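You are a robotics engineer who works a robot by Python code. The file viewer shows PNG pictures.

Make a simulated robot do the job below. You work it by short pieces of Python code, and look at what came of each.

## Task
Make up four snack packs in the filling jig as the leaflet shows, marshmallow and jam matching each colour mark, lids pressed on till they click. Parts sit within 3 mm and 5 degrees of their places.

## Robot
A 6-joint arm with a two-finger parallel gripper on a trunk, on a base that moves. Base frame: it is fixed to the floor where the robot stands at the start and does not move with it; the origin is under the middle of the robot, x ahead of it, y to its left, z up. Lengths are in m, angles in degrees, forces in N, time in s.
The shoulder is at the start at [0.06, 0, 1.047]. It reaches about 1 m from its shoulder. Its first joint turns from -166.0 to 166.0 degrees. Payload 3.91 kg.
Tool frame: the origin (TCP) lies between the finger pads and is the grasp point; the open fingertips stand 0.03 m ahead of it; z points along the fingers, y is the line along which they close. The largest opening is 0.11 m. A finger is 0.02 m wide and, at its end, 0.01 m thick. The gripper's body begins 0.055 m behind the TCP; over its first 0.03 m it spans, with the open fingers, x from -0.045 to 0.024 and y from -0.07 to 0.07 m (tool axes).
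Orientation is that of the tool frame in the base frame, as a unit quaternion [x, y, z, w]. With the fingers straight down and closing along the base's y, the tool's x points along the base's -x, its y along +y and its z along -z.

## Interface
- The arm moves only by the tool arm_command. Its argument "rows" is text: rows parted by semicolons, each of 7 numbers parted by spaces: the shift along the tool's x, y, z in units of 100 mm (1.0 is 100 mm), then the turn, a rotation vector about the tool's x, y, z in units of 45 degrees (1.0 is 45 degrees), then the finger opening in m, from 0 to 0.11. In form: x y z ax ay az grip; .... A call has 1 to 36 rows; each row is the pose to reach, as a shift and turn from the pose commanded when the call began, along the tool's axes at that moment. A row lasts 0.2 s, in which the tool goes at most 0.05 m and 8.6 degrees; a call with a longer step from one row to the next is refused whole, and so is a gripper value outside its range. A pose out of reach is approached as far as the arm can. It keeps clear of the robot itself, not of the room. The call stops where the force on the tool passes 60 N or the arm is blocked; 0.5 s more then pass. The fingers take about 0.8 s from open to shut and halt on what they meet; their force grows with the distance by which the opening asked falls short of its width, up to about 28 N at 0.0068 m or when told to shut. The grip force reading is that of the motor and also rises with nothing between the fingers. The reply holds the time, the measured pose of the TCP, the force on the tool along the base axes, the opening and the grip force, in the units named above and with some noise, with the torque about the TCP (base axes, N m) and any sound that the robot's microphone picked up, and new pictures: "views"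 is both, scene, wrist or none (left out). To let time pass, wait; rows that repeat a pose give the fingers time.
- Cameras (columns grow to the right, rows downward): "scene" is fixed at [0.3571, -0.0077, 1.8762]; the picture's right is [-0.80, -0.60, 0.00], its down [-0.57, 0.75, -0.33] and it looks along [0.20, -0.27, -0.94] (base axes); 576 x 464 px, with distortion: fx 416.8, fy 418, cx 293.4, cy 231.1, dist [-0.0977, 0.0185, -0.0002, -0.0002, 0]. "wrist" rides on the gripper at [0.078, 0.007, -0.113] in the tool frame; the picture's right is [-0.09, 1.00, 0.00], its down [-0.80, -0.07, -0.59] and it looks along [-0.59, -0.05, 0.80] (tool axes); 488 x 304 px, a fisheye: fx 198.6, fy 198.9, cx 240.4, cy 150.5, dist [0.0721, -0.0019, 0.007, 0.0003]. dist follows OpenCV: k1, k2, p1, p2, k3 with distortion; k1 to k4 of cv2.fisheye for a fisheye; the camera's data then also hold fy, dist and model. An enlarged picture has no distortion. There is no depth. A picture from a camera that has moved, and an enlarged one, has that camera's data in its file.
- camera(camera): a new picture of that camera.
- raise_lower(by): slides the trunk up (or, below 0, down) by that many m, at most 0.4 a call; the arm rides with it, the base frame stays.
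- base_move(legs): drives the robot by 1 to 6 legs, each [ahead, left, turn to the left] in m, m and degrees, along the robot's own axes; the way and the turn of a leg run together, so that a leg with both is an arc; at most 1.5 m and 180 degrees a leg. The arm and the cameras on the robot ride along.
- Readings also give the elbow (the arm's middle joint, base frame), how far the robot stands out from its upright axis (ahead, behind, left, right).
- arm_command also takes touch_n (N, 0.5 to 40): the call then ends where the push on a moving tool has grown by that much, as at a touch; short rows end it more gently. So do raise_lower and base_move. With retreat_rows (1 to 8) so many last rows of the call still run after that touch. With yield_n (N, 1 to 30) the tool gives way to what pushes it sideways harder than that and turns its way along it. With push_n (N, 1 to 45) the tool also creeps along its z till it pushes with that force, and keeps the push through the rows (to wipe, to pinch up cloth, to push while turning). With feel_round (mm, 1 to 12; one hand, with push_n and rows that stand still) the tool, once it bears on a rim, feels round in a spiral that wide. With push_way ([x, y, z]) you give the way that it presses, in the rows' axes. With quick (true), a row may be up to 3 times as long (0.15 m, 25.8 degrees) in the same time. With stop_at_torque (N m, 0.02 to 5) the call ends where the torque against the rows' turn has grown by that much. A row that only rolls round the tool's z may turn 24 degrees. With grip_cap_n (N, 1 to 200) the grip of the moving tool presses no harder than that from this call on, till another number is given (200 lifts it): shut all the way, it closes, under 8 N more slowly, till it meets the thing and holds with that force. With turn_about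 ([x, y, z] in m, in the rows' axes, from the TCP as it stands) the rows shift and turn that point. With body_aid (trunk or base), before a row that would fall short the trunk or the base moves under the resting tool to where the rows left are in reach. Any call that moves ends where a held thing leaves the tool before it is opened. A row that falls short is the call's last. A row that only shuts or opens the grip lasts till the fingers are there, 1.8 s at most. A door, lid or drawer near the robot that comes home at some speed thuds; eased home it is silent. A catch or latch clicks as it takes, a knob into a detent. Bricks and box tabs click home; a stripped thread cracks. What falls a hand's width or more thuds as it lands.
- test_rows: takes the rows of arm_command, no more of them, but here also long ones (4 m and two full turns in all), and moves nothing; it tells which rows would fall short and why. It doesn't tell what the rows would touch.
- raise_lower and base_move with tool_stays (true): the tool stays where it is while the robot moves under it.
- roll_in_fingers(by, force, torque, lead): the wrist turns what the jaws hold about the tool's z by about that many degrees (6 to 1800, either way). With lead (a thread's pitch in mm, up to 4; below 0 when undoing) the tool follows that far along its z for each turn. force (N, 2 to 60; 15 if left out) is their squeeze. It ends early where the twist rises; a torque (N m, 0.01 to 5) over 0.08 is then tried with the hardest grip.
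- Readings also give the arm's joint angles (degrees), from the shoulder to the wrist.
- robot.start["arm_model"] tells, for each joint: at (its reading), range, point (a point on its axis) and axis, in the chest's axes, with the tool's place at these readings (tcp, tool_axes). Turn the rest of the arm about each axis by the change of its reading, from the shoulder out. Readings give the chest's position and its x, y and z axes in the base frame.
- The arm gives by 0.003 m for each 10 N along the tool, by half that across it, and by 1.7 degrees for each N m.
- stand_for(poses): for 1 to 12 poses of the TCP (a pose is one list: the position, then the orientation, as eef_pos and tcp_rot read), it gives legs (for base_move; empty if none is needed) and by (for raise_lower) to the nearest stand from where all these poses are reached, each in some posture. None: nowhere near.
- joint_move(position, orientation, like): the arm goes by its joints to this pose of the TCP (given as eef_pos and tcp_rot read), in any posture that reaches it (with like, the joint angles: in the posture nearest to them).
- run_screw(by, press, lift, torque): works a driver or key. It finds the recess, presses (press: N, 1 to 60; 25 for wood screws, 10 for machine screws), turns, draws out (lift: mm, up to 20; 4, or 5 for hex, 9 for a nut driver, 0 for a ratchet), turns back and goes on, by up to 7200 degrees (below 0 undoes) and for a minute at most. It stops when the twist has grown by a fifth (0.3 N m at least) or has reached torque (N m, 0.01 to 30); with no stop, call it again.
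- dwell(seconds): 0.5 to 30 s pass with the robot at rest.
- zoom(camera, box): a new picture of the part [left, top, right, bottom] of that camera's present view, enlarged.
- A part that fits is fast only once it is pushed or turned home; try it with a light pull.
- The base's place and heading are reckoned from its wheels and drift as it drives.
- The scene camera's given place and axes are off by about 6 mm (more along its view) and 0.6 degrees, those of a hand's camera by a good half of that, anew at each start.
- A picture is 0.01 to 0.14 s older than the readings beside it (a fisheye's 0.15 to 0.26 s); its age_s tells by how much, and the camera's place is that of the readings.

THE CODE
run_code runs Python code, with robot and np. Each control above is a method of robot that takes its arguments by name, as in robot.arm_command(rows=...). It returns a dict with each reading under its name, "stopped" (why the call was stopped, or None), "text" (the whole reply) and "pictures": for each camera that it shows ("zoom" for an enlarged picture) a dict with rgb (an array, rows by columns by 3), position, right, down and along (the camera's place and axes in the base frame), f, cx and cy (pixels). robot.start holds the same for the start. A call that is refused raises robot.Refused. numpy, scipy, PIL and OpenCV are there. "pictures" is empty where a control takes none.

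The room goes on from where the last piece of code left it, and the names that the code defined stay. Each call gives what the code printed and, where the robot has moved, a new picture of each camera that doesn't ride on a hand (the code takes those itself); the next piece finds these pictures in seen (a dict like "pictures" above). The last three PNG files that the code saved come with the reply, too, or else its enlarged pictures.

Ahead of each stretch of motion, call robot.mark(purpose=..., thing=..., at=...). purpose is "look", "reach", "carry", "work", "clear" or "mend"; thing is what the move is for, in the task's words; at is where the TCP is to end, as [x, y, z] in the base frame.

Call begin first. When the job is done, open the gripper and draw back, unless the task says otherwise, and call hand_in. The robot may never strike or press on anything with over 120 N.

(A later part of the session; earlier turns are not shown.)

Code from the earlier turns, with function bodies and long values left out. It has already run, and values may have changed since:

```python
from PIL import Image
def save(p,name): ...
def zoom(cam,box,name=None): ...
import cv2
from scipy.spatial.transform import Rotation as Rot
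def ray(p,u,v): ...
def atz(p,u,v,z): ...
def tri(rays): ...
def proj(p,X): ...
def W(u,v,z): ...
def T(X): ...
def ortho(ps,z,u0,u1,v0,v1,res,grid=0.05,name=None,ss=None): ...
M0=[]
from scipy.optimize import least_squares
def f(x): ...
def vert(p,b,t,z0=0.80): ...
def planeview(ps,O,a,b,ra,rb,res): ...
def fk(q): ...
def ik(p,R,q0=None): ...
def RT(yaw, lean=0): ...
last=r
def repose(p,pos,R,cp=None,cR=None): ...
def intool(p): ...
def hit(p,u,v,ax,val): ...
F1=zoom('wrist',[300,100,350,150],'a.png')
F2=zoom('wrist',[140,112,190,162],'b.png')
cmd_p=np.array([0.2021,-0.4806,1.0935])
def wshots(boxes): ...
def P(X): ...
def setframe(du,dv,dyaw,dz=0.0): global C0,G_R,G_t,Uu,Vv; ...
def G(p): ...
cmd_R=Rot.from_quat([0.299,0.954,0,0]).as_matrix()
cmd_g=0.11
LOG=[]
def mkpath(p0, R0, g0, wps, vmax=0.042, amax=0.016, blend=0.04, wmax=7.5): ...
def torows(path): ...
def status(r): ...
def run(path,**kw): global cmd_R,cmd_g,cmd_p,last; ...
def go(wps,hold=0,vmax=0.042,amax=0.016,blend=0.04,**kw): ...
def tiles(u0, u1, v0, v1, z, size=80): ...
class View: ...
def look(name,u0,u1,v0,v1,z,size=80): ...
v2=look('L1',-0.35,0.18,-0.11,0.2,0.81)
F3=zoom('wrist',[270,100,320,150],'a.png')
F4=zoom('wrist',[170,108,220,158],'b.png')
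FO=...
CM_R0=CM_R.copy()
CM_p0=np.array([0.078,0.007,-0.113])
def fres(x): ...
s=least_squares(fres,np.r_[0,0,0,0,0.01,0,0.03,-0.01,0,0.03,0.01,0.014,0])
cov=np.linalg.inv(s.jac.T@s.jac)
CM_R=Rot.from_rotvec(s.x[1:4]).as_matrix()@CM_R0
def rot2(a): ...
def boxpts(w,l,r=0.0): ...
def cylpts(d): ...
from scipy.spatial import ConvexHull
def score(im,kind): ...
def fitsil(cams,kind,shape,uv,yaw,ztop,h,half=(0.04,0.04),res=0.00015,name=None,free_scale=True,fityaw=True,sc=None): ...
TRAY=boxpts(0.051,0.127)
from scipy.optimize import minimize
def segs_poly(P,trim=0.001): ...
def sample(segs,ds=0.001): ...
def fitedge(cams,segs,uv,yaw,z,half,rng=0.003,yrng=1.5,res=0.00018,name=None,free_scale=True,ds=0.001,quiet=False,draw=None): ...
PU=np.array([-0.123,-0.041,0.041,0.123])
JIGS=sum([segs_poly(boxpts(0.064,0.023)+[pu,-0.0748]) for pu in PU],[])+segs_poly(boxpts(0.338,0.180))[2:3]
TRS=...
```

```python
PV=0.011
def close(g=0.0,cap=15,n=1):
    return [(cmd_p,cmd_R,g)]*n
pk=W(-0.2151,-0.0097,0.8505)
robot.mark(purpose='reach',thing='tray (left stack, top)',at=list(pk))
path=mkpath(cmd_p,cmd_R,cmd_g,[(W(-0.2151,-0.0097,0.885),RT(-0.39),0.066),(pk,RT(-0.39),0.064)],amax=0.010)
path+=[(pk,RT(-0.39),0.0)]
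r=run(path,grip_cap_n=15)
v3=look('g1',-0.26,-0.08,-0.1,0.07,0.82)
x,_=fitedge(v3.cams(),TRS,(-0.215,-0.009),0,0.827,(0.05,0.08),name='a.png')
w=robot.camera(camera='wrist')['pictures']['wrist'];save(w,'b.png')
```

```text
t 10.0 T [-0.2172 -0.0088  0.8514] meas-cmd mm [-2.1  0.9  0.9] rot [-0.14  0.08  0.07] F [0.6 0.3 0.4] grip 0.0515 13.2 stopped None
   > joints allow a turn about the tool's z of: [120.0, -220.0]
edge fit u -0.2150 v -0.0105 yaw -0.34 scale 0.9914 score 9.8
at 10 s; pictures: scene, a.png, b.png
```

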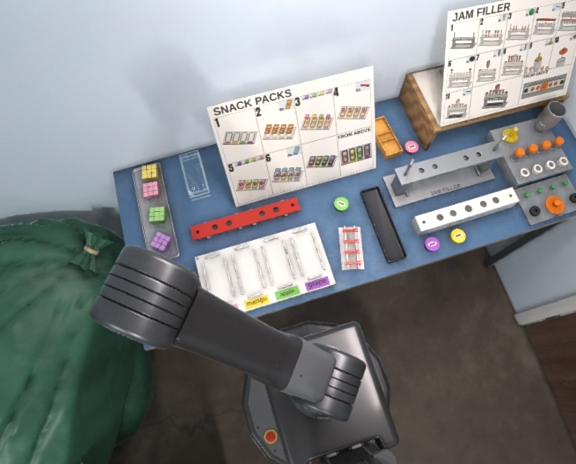

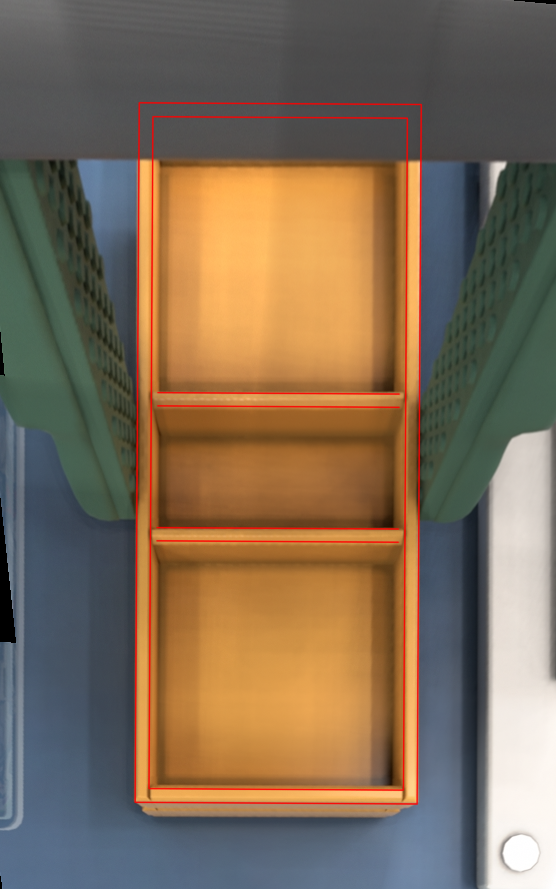

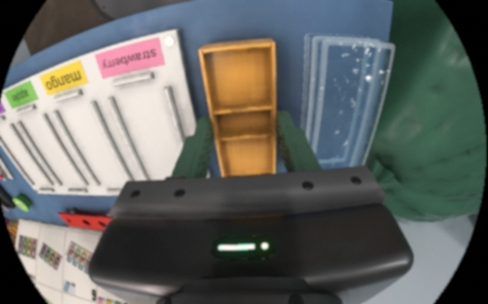

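```python
robot.mark(purpose='carry',thing='tray to the strawberry pocket',at=list(W(-0.1232,0.0112,0.842)))
R=RT(-0.39)
r=go([(W(-0.2151,-0.0097,0.882),R,0),(W(-0.1232,0.0112,0.882),R,0),(W(-0.1232,0.0112,0.856),R,0)],amax=0.011,blend=0.022)
def unscale(x,cam):
    c=T(cam['position']);return c[:2]+(x[:2]-c[:2])/x[3]
v4=look('h1',-0.18,0.05,-0.1,0.1,0.81)
zt=T(cmd_p)[2]-0.0245
xt,im1=fitedge(v4.cams(),TRS,T(cmd_p)[:2],-0.39,zt,(0.05,0.08),name='a.png')
xj,im2=fitedge(v4.cams(),JIGS,(0,0),-0.39,0.8045,(0.18,0.1),name='b.png',res=0.00025)
c=v4.cams()[0];print('tray',unscale(xt,c),'pocket',unscale(xj,c)+rot2(xj[2])@[PU[0],PV])
```

```text
t 11.9 T [-0.1246  0.011   0.8568] meas-cmd mm [-1.4 -0.2  0.8] rot [-0.14  0.08  0.07] F [ 0.2 -0.1  0. ] grip 0.0515 12.7 stopped None
   > joints allow a turn about the tool's z of: [130.0, -210.0]
edge fit u -0.1242 v 0.0107 yaw 1.28 scale 1.0025 score 7.9
edge fit u -0.0002 v 0.0000 yaw -0.19 scale 1.0030 score 13.5
tray [-0.1242  0.0105] pocket [-0.1236  0.0112]
at 12 s; pictures: scene, a.png, b.png
```

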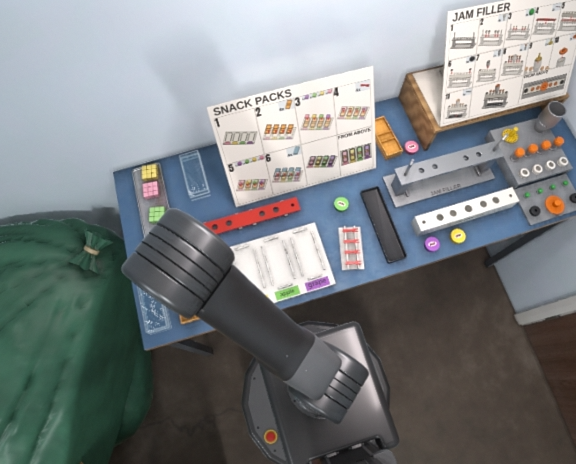

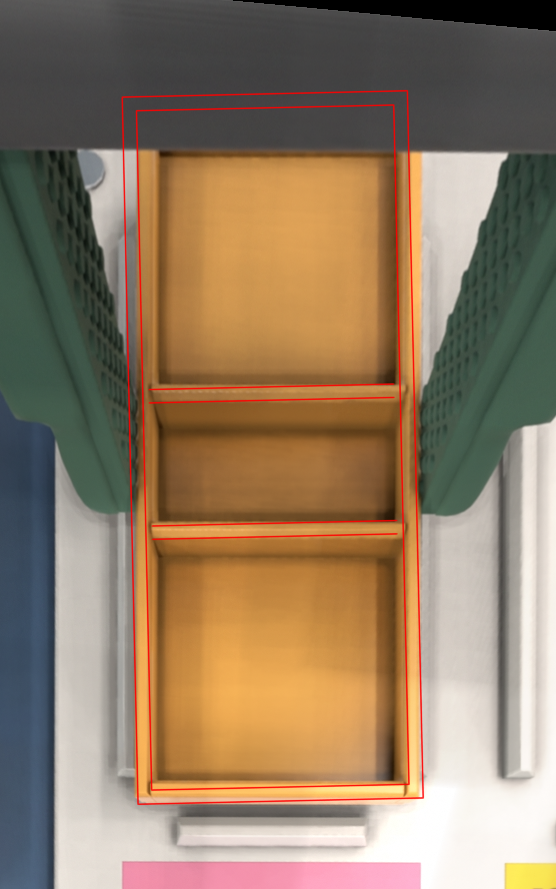

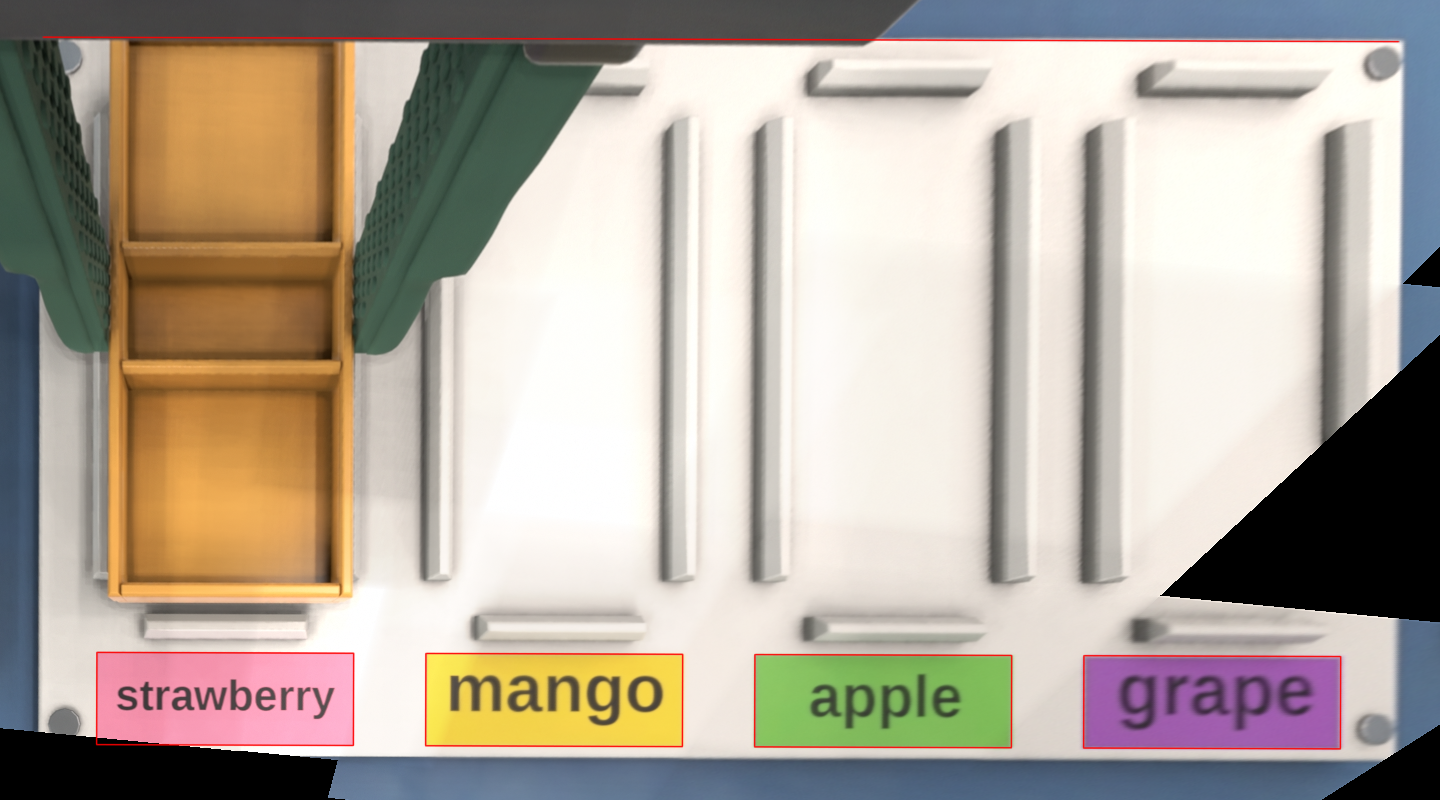

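```python
OFF=np.mean([np.array(r['eef_pos'])-p for p,R,r in LOG],0);print(OFF)
def run(path,**kw):
    global cmd_p,cmd_R,cmd_g,last
    assert len(path)<=36,len(path)
    r=robot.arm_command(rows=torows(path),views='none',**kw);last=r
    cmd_g=path[-1][2];cmd_R=path[-1][1].copy();cmd_p=path[-1][0].copy()
    if r['stopped'] is not None or 'push_n' in kw: cmd_p[2]=r['eef_pos'][2]-OFF[2]
    LOG.append((cmd_p.copy(),cmd_R.copy(),r));status(r);return r
def lower(u,v,z,R,g,step=0.004,**kw):
    z0=cmd_p[2];n=max(2,int(np.ceil((z0-z)/step)));p0=cmd_p.copy();p1=W(u,v,z);path=[]
    for i in range(1,n+1):
        k=min(1,i/max(1,n//3));p=p0+(p1-p0)*k;p[2]=z0+(z-z0)*i/n;path.append((p,R,g))
    return run(path,**kw)
r=lower(-0.1236,0.0112,0.838,RT(-0.25),0,step=0.003,touch_n=2.5)
print(r['text'])
v5=look('d1',-0.18,-0.05,-0.1,0.1,0.81)
o=ortho(v5.cams(),0.809,-0.18,-0.06,-0.095,0.075,0.00018,name='a.png',grid=0.01)
```

```text
[0.0014 0.0011 0.0011]
t 13.5 T [-0.1251  0.0108  0.8501] meas-cmd mm [-1.5 -0.4  1.1] rot [-0.18  0.19 -0.18] F [-0.3 -0.9  0. ] grip 0.0515 13.4 stopped stopped in row 5: the force on the tool changed by as much as was asked; the commanded pose now lies on the row's line, as far along as the tool got
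   > joints allow a turn about the tool's z of: [130.0, -210.0]
   > stopped in row 5: the force on the tool changed by as much as was asked; the commanded pose now lies on the row's line, as far along as the tool got
t: 13.5
eef_pos: [0.665, -0.0766, 0.8501]
tcp_rot: [0.301, 0.954, 0.002, -0.001]
contact_force: [-0.6, 0.8, 0.0]
wrist_torque: [0.02, 0.01, -0.03]
grip_width: 0.0515
grasp_force: 13.4
joint angles: [-39.4, 41.7, 0.0, 112.5, 0.3, 25.7, 39.4]
elbow: [0.5463, -0.021, 1.4024]
joints allow a turn about the tool's z of: [130.0, -210.0]
trunk travel left (down, up): [-0.462, 0.078]
robot x, y, heading: [0.2496, -0.0109, -34.8]
stands out: [0.43, 0.28, 0.288, 0.28]
chest position: [0.2529, -0.0096, 1.0474]
chest axes: [[0.8213, -0.5704, -0.0007], [0.5704, 0.8213, -0.0009], [0.001, 0.0003, 1.0]]
stopped in row 5: the force on the tool changed by as much as was asked; the commanded pose now lies on the row's line, as far along as the tool got
at 13 s; pictures: scene, a.png
```

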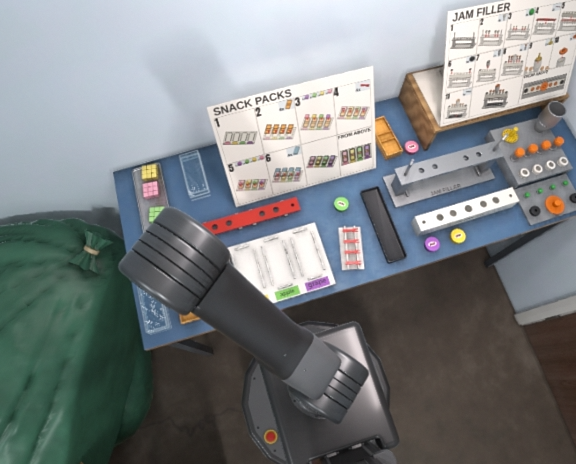

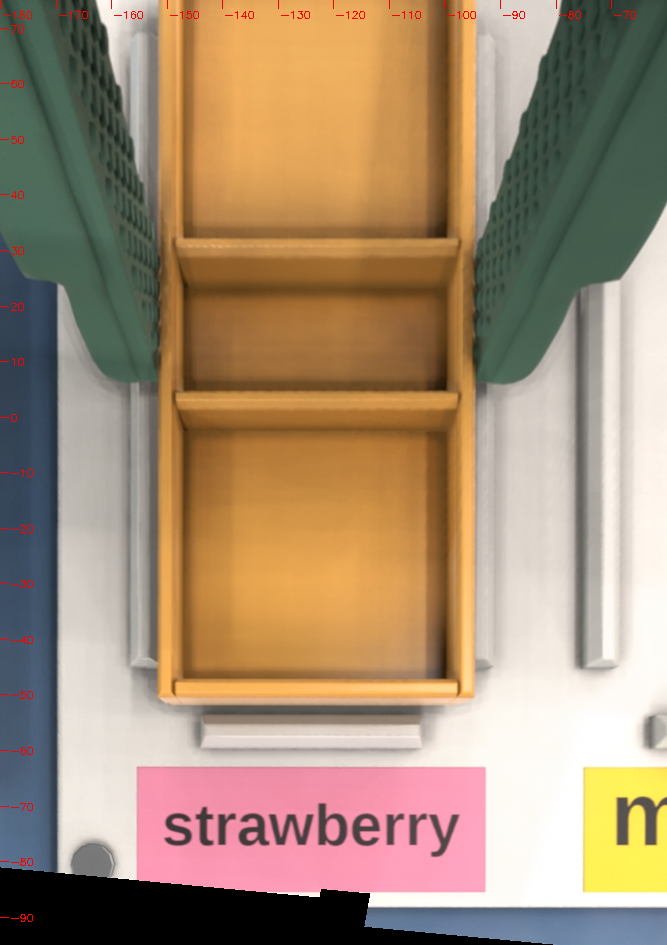

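```python
r=lower(-0.1236,0.0110,0.838,RT(-0.25),0,step=0.0015,touch_n=4)
v5=look('d1',-0.18,-0.05,-0.1,0.1,0.81)
o=ortho(v5.cams(),0.809,-0.18,-0.06,-0.095,0.075,0.00018,name='a.png',grid=0.01)
print(r['wrist_torque'])
```

```text
t 14.9 T [-0.1248  0.0108  0.8471] meas-cmd mm [-1.2 -0.2  1.1] rot [-0.07  0.22 -0.07] F [ 0.7 -1.2 -0.3] grip 0.0515 13.6 stopped stopped in row 5: the force on the tool changed by as much as was asked; the commanded pose now lies on the row's line, as far along as the tool got
   > joints allow a turn about the tool's z of: [130.0, -210.0]
   > stopped in row 5: the force on the tool changed by as much as was asked; the commanded pose now lies on the row's line, as far along as the tool got
[0.03, 0.02, 0.03]
at 15 s; pictures: scene, a.png
```

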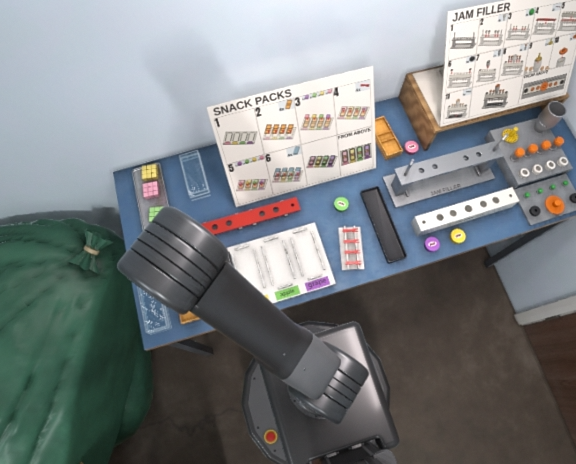

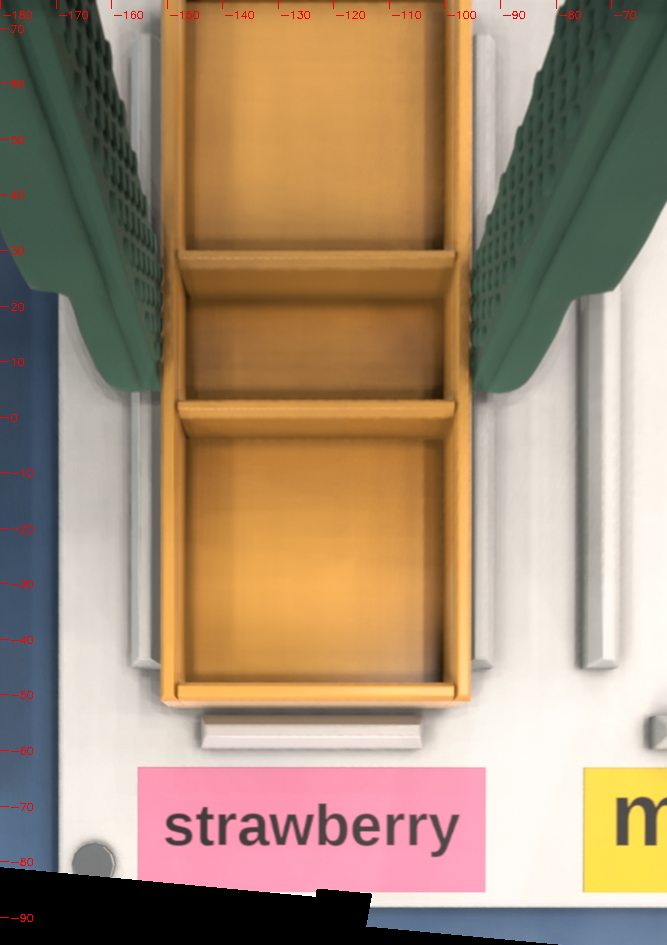

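```python
R=RT(-0.25);z0=cmd_p[2];print(z0)
path=[(W(-0.1236,0.0110,z),R,0) for z in np.linspace(z0,0.8425,4)[1:]];path+=[path[-1]]*4
r=run(path);print(r['wrist_torque'])
v5=look('d1',-0.18,-0.05,-0.1,0.1,0.81)
o=ortho(v5.cams(),0.809,-0.18,-0.06,-0.095,0.075,0.00018,name='a.png',grid=0.01)
```

```text
0.846
t 16.4 T [-0.1246  0.0108  0.8466] meas-cmd mm [-1.  -0.2  4.1] rot [-0.07  0.22 -0.07] F [-0.8 -1.5 10.4] grip 0.0515 13.5 stopped None
   > mean force: [-1.07, 0.95, 10.49]
   > joints allow a turn about the tool's z of: [130.0, -210.0]
[0.04, 0.03, -0.02]
at 16 s; pictures: scene, a.png
```

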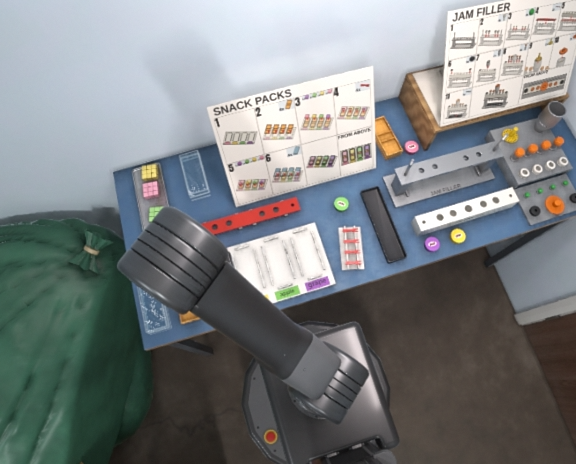

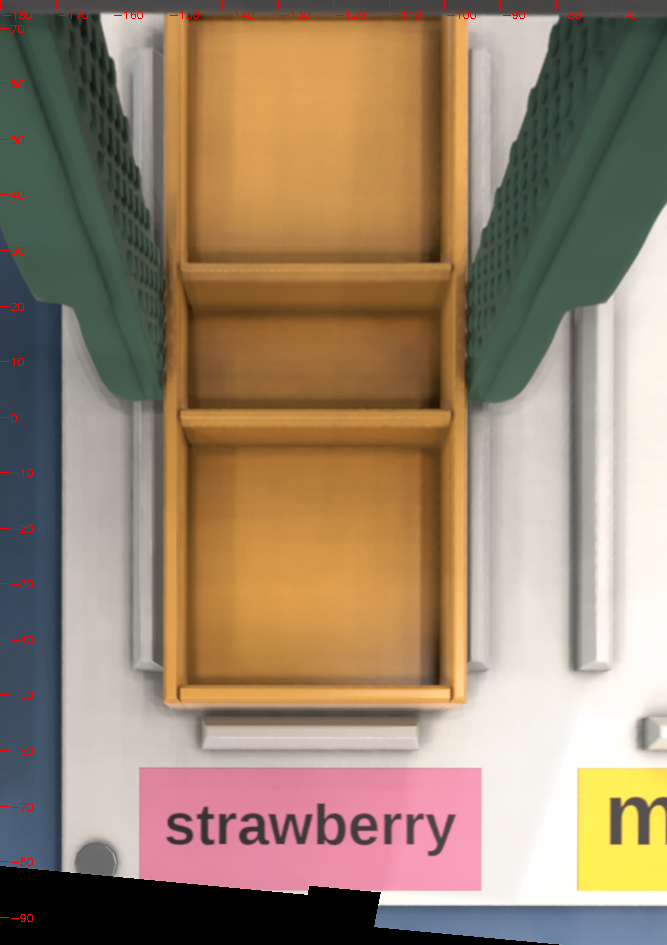

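```python
v6=look('d2',-0.25,-0.16,-0.09,0.06,0.81,size=60);v6.p[2]=0.8455
o=ortho(v6.cams(),0.801,-0.27,-0.14,-0.10,0.06,0.00016,name='a.png',grid=0.01)
print(T(v6.cams()[0]['position']))
z=zoom('wrist',[200,15,300,85],'b.png')
x,_=fitedge(v6.cams(),TRS,(-0.215,-0.009),0,0.8135,(0.05,0.08),name='c.png')
```

```text
[-0.128  -0.0685  0.9595]
edge fit u -0.2147 v -0.0097 yaw 0.06 scale 0.9928 score 12.1
at 16 s; pictures: a.png, b.png, c.png
```

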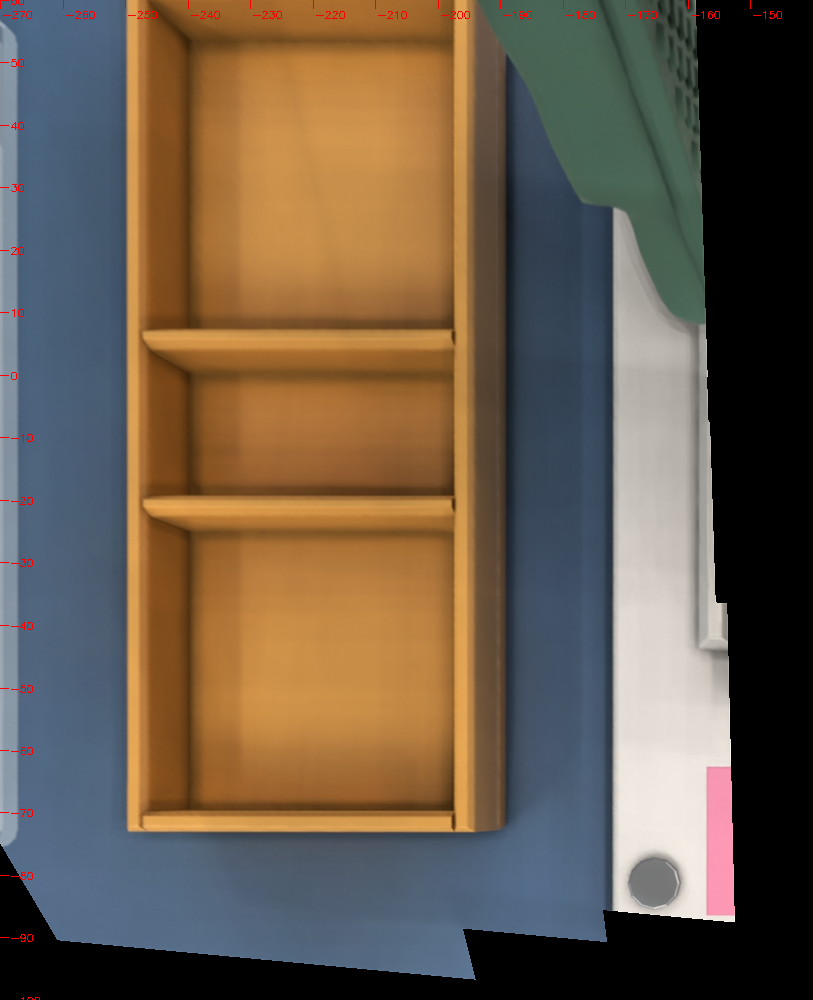

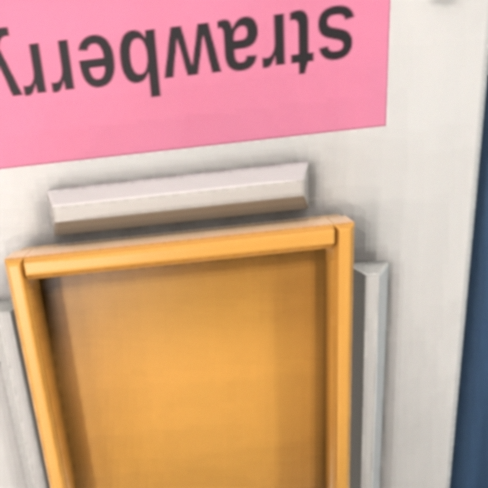

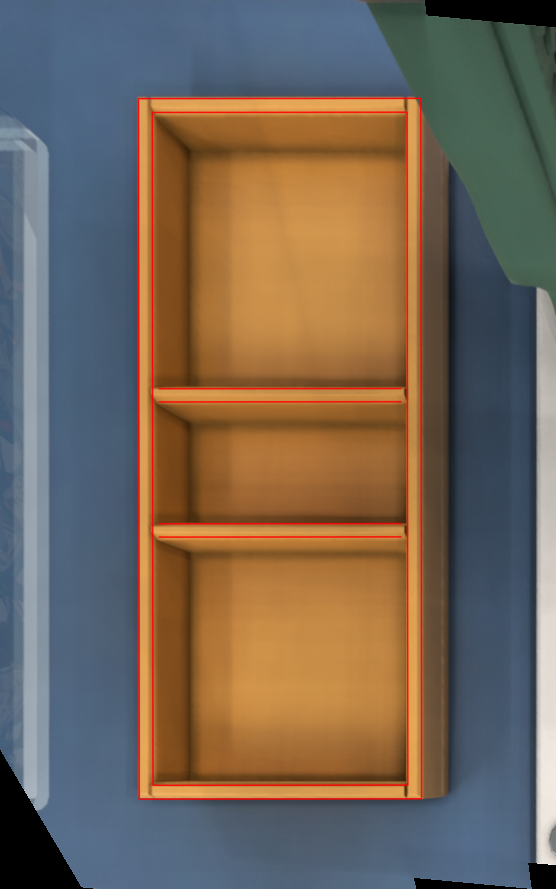

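```python
v7=look('d3',-0.37,-0.25,-0.12,0.06,0.80,size=70);v7.p[2]=0.8455
ims=[]
for cams in (v7.cams(),v2.cams(),[G(p) for p in M0]):
    ims.append(ortho(cams,0.800,-0.37,-0.25,-0.125,0.08,0.00028,grid=0.01));print(T(cams[0]['position']))
Image.fromarray(np.hstack(ims)).save('a.png')
zs=[zoom('scene',[380,140,410,164]) for i in range(6)]
im=np.mean([p['rgb'] for p in zs],0).astype(np.uint8);Image.fromarray(cv2.resize(im,None,fx=1.6,fy=1.6,interpolation=cv2.INTER_CUBIC)).save('b.png')
```

```text
[-0.128  -0.0685  0.9595]
[-0.2171 -0.0915  1.029 ]
[-0.0056 -0.2809  1.8762]
at 16 s; pictures: a.png, b.png
```

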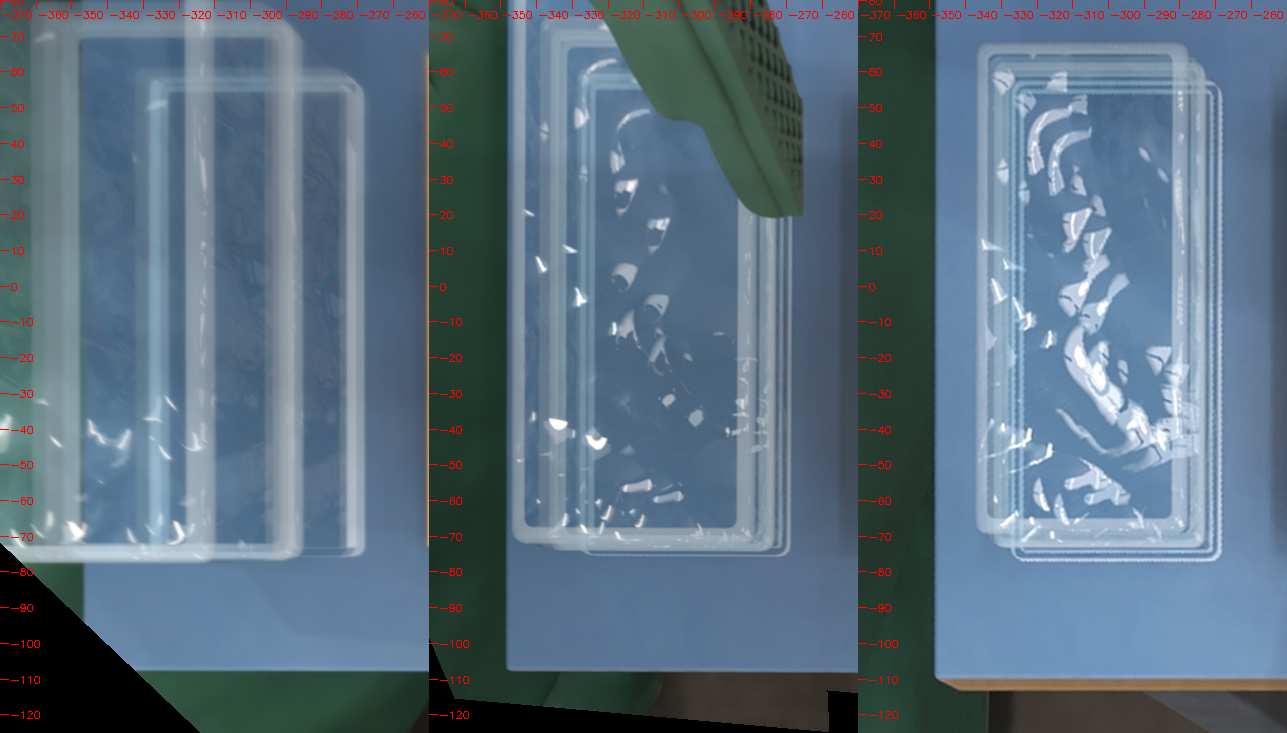

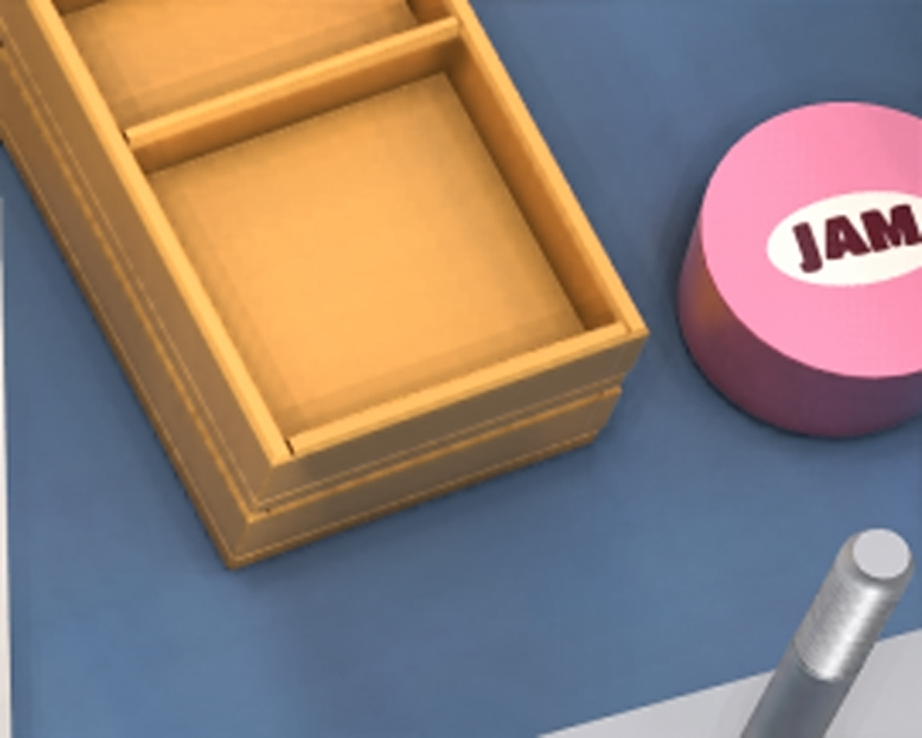

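```python
robot.mark(purpose='clear',thing='tray in the strawberry pocket',at=list(W(-0.1236,0.011,0.88)))
R=RT(-0.25)
r=run([(W(-0.1236,0.011,0.8455),R,0),(W(-0.1236,0.011,0.8455),R,0.064)])
v8=look('d4',-0.18,-0.05,-0.1,0.1,0.81)
o1=ortho(v8.cams(),0.809,-0.18,-0.06,-0.095,0.075,0.00018,grid=0.01)
v5.p[2]=0.8455
o0=ortho(v5.cams(),0.809,-0.18,-0.06,-0.095,0.075,0.00018,grid=0.01)
Image.fromarray(np.hstack([o0,o1])).save('a.png')
robot.mark(purpose='reach',thing='tray (left stack, lower)',at=list(W(-0.2147,-0.0097,0.838)))
r=go([(W(-0.1236,0.011,0.882),R,0.064),(W(-0.2147,-0.0097,0.882),RT(-0.1),0.064),(W(-0.2147,-0.0097,0.868),RT(0),0.064)],amax=0.011,blend=0.02)
v9=look('L2',-0.25,0.05,-0.1,0.1,0.81)
o=ortho(v9.cams(),0.8053,-0.19,-0.06,-0.095,0.085,0.00016,name='b.png',grid=0.01)
x,_=fitedge(v9.cams(),TRS,(-0.215,-0.009),0,0.8125,(0.05,0.08),name='c.png',yrng=0.5)
xj,_=fitedge(v9.cams(),JIGS[:-1],(0,0),-0.3,0.8053,(0.18,0.1),res=0.00025)
```

```text
t 17.3 T [-0.1233  0.0116  0.8455] meas-cmd mm [0.3 0.6 0. ] rot [-0.07  0.22 -0.07] F [-0.2  0.2  0.9] grip 0.0644 0.0 stopped None
   > joints allow a turn about the tool's z of: [130.0, -210.0]
t 19.0 T [-0.2155 -0.0086  0.8685] meas-cmd mm [-0.8  1.1  0.5] rot [-0.08 -0.14  0.15] F [-0.4 -0.4 -0.6] grip 0.0644 0.1 stopped None
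   > joints allow a turn about the tool's z of: [120.0, -220.0]
edge fit u -0.2160 v -0.0118 yaw 0.15 scale 0.9856 score 12.5
edge fit u -0.0058 v -0.0015 yaw 0.10 scale 0.9762 score 13.6
at 19 s; pictures: scene, a.png, b.png, c.png
```

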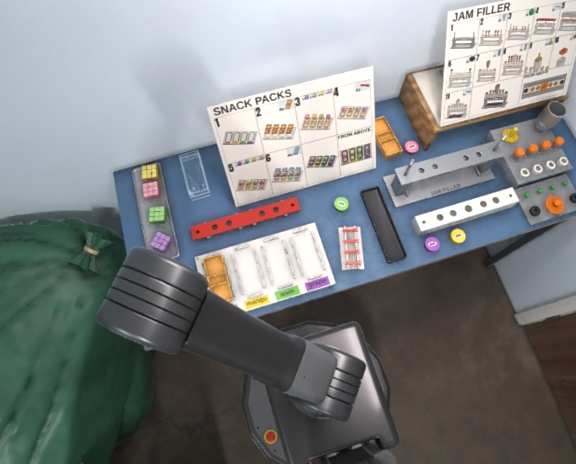

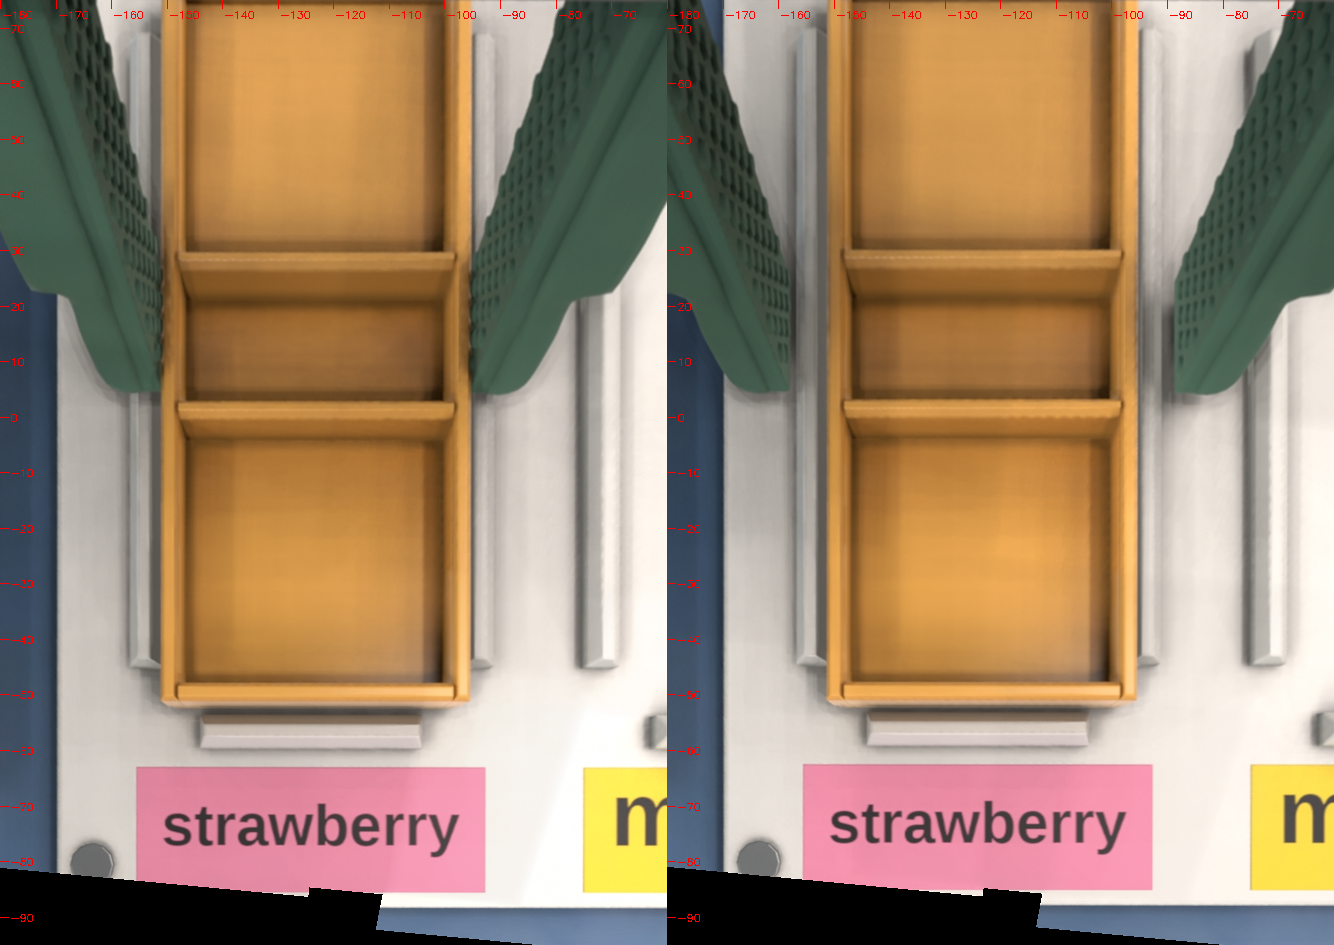

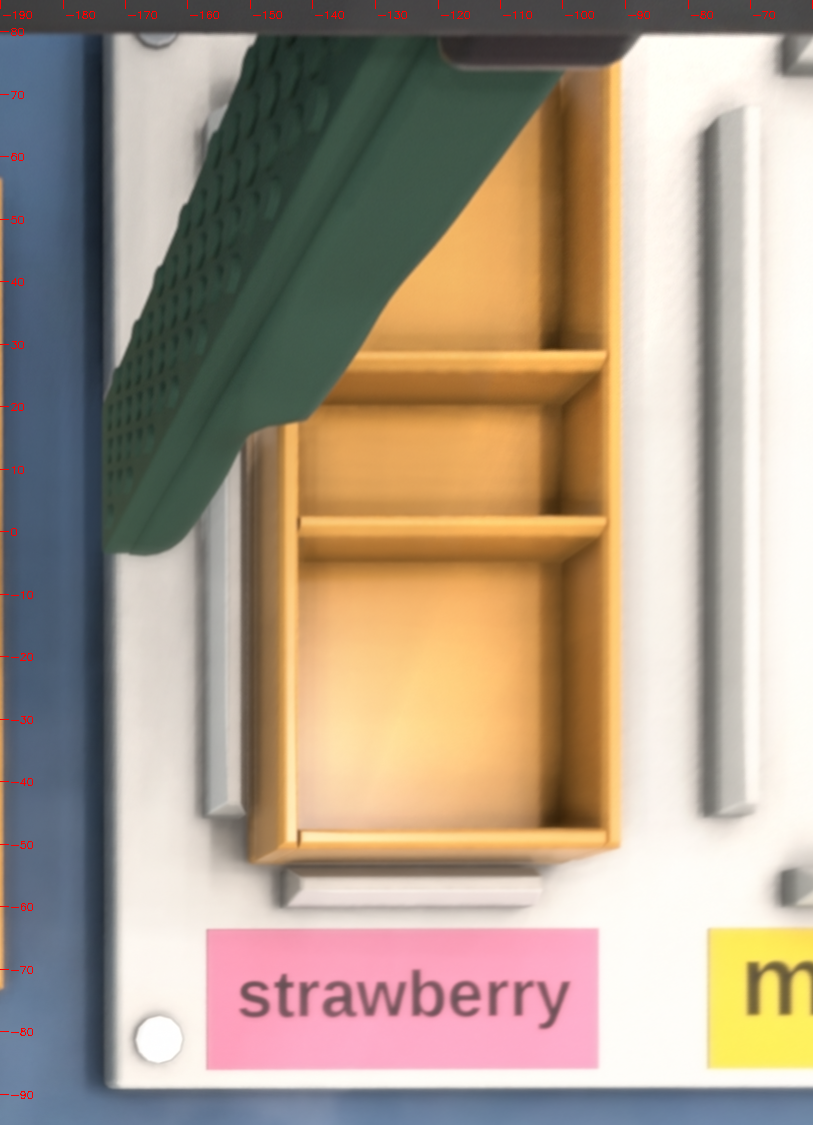

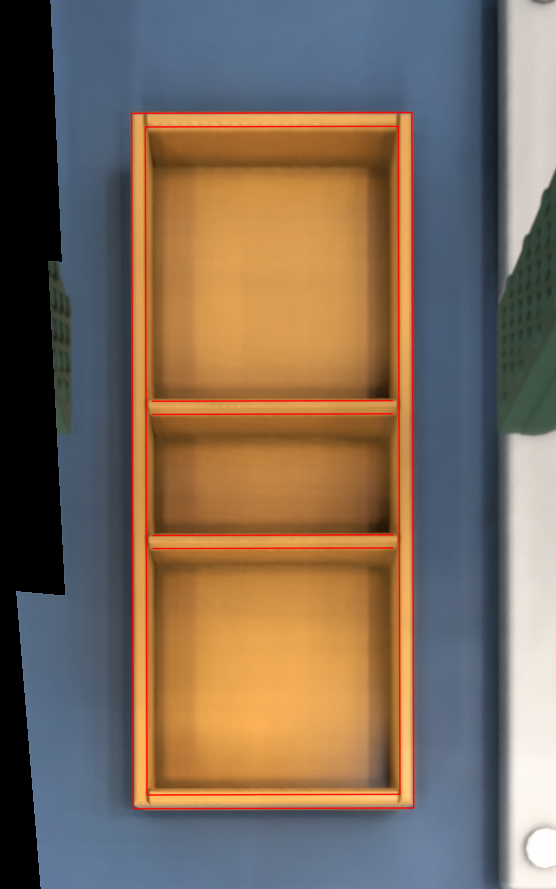

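```python
v9=look('L2',-0.25,0.05,-0.1,0.1,0.81);print(v9.ps[0]['age_s'],T(v9.ps[0]['position']))
x,_=fitedge(v9.cams(),TRS,(-0.215,-0.009),0,0.8125,(0.05,0.08),name='c.png',yrng=0.5)
xj,_=fitedge(v9.cams(),JIGS[:-1],(0,0),-0.3,0.807,(0.18,0.1),res=0.00025,name='b.png')
```

```text
0.23 [-0.2231 -0.087   0.9809]
edge fit u -0.2160 v -0.0119 yaw 0.15 scale 0.9855 score 12.5
edge fit u -0.0078 v -0.0024 yaw 0.10 scale 0.9665 score 13.4
at 19 s; pictures: c.png, b.png
```

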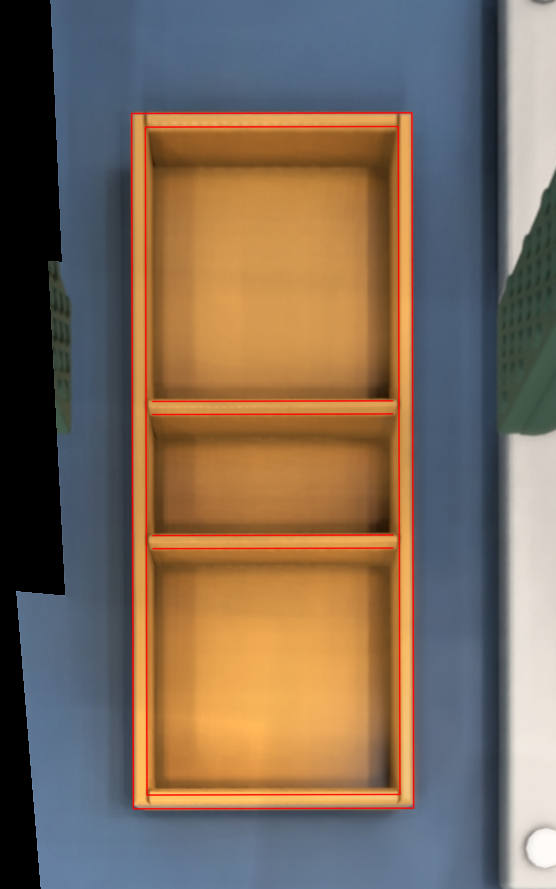

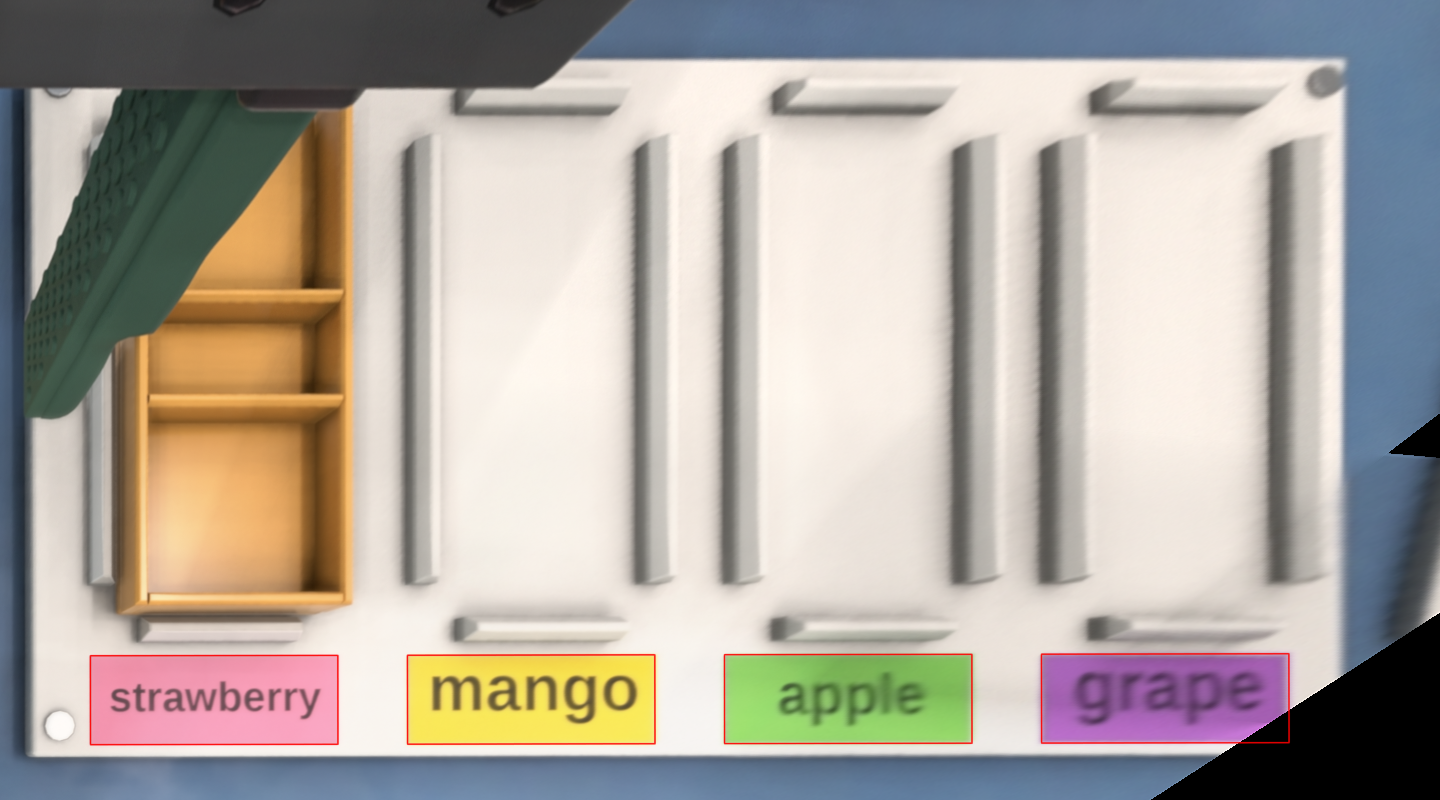

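```python
def pick(thing,u,v,z,R,gopen,cap,via=None,amax=0.010):
    pk=W(u,v,z);robot.mark(purpose='reach',thing=thing,at=list(pk))
    wps=(via or [])+[(pk,R,gopen)]
    path=mkpath(cmd_p,cmd_R,cmd_g,wps,amax=amax,blend=0.015)+[(pk,R,0.0)]
    return run(path,grip_cap_n=cap)
R=RT(-0.15)
r=pick('tray (left stack, lower)',-0.2153,-0.0095,0.8372,R,0.064,15)
assert 0.049<r['grip_width']<0.054
robot.mark(purpose='carry',thing='tray to the mango pocket',at=list(W(-0.0415,0.0108,0.8455)))
r=go([(W(-0.2153,-0.0095,0.888),R,0),(W(-0.0415,0.0108,0.888),R,0),(W(-0.0415,0.0108,0.857),R,0)],amax=0.012,blend=0.028,hold=2)
def check_tray_place(k,yaw=0,zoff=0.0247):
    v=look('h',PU[k]-0.1,PU[k]+0.1,-0.1,0.1,0.81);c=v.cams()[0]
    xt,im1=fitedge(v.cams(),TRS,T(cmd_p)[:2],yaw,cmd_p[2]-zoff,(0.05,0.08),name='a.png',rng=0.001,yrng=0.5)
    xj,im2=fitedge(v.cams(),JIGS[:-1],(0,0),-0.2,0.8065,(0.18,0.1),name='b.png',res=0.00025)
    a=unscale(xt,c);b=unscale(xj,c)+rot2(xj[2])@[PU[k],PV];print('tray',a,'pocket',b,'shift mm',(b-a)*1000,'dyaw',xj[2]-xt[2]);return b-a,xj[2]-xt[2]
d,dy=check_tray_place(1)
```

```text
t 21.4 T [-0.2171 -0.0091  0.8385] meas-cmd mm [-1.8  0.4  1.3] rot [-0.18  0.18 -0.28] F [0.5 0.1 2. ] grip 0.0515 13.3 stopped None
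   > joints allow a turn about the tool's z of: [120.0, -220.0]
t 24.5 T [-0.0429  0.0097  0.8558] meas-cmd mm [-1.4 -1.1 -1.2] rot [-0.18  0.18 -0.28] F [-0.1  0.   0.8] grip 0.0515 13.8 stopped None
   > mean force: [0.18, 0.19, -0.32]
   > joints allow a turn about the tool's z of: [140.0, -200.0]
edge fit u -0.0410 v 0.0104 yaw -0.11 scale 0.9972 score 8.4
edge fit u -0.0008 v 0.0002 yaw 0.07 scale 1.0000 score 12.1
tray [-0.0409  0.0107] pocket [-0.0419  0.0112] shift mm [-0.9072  0.5049] dyaw 0.17700408727228262
at 24 s; pictures: scene, a.png, b.png
```

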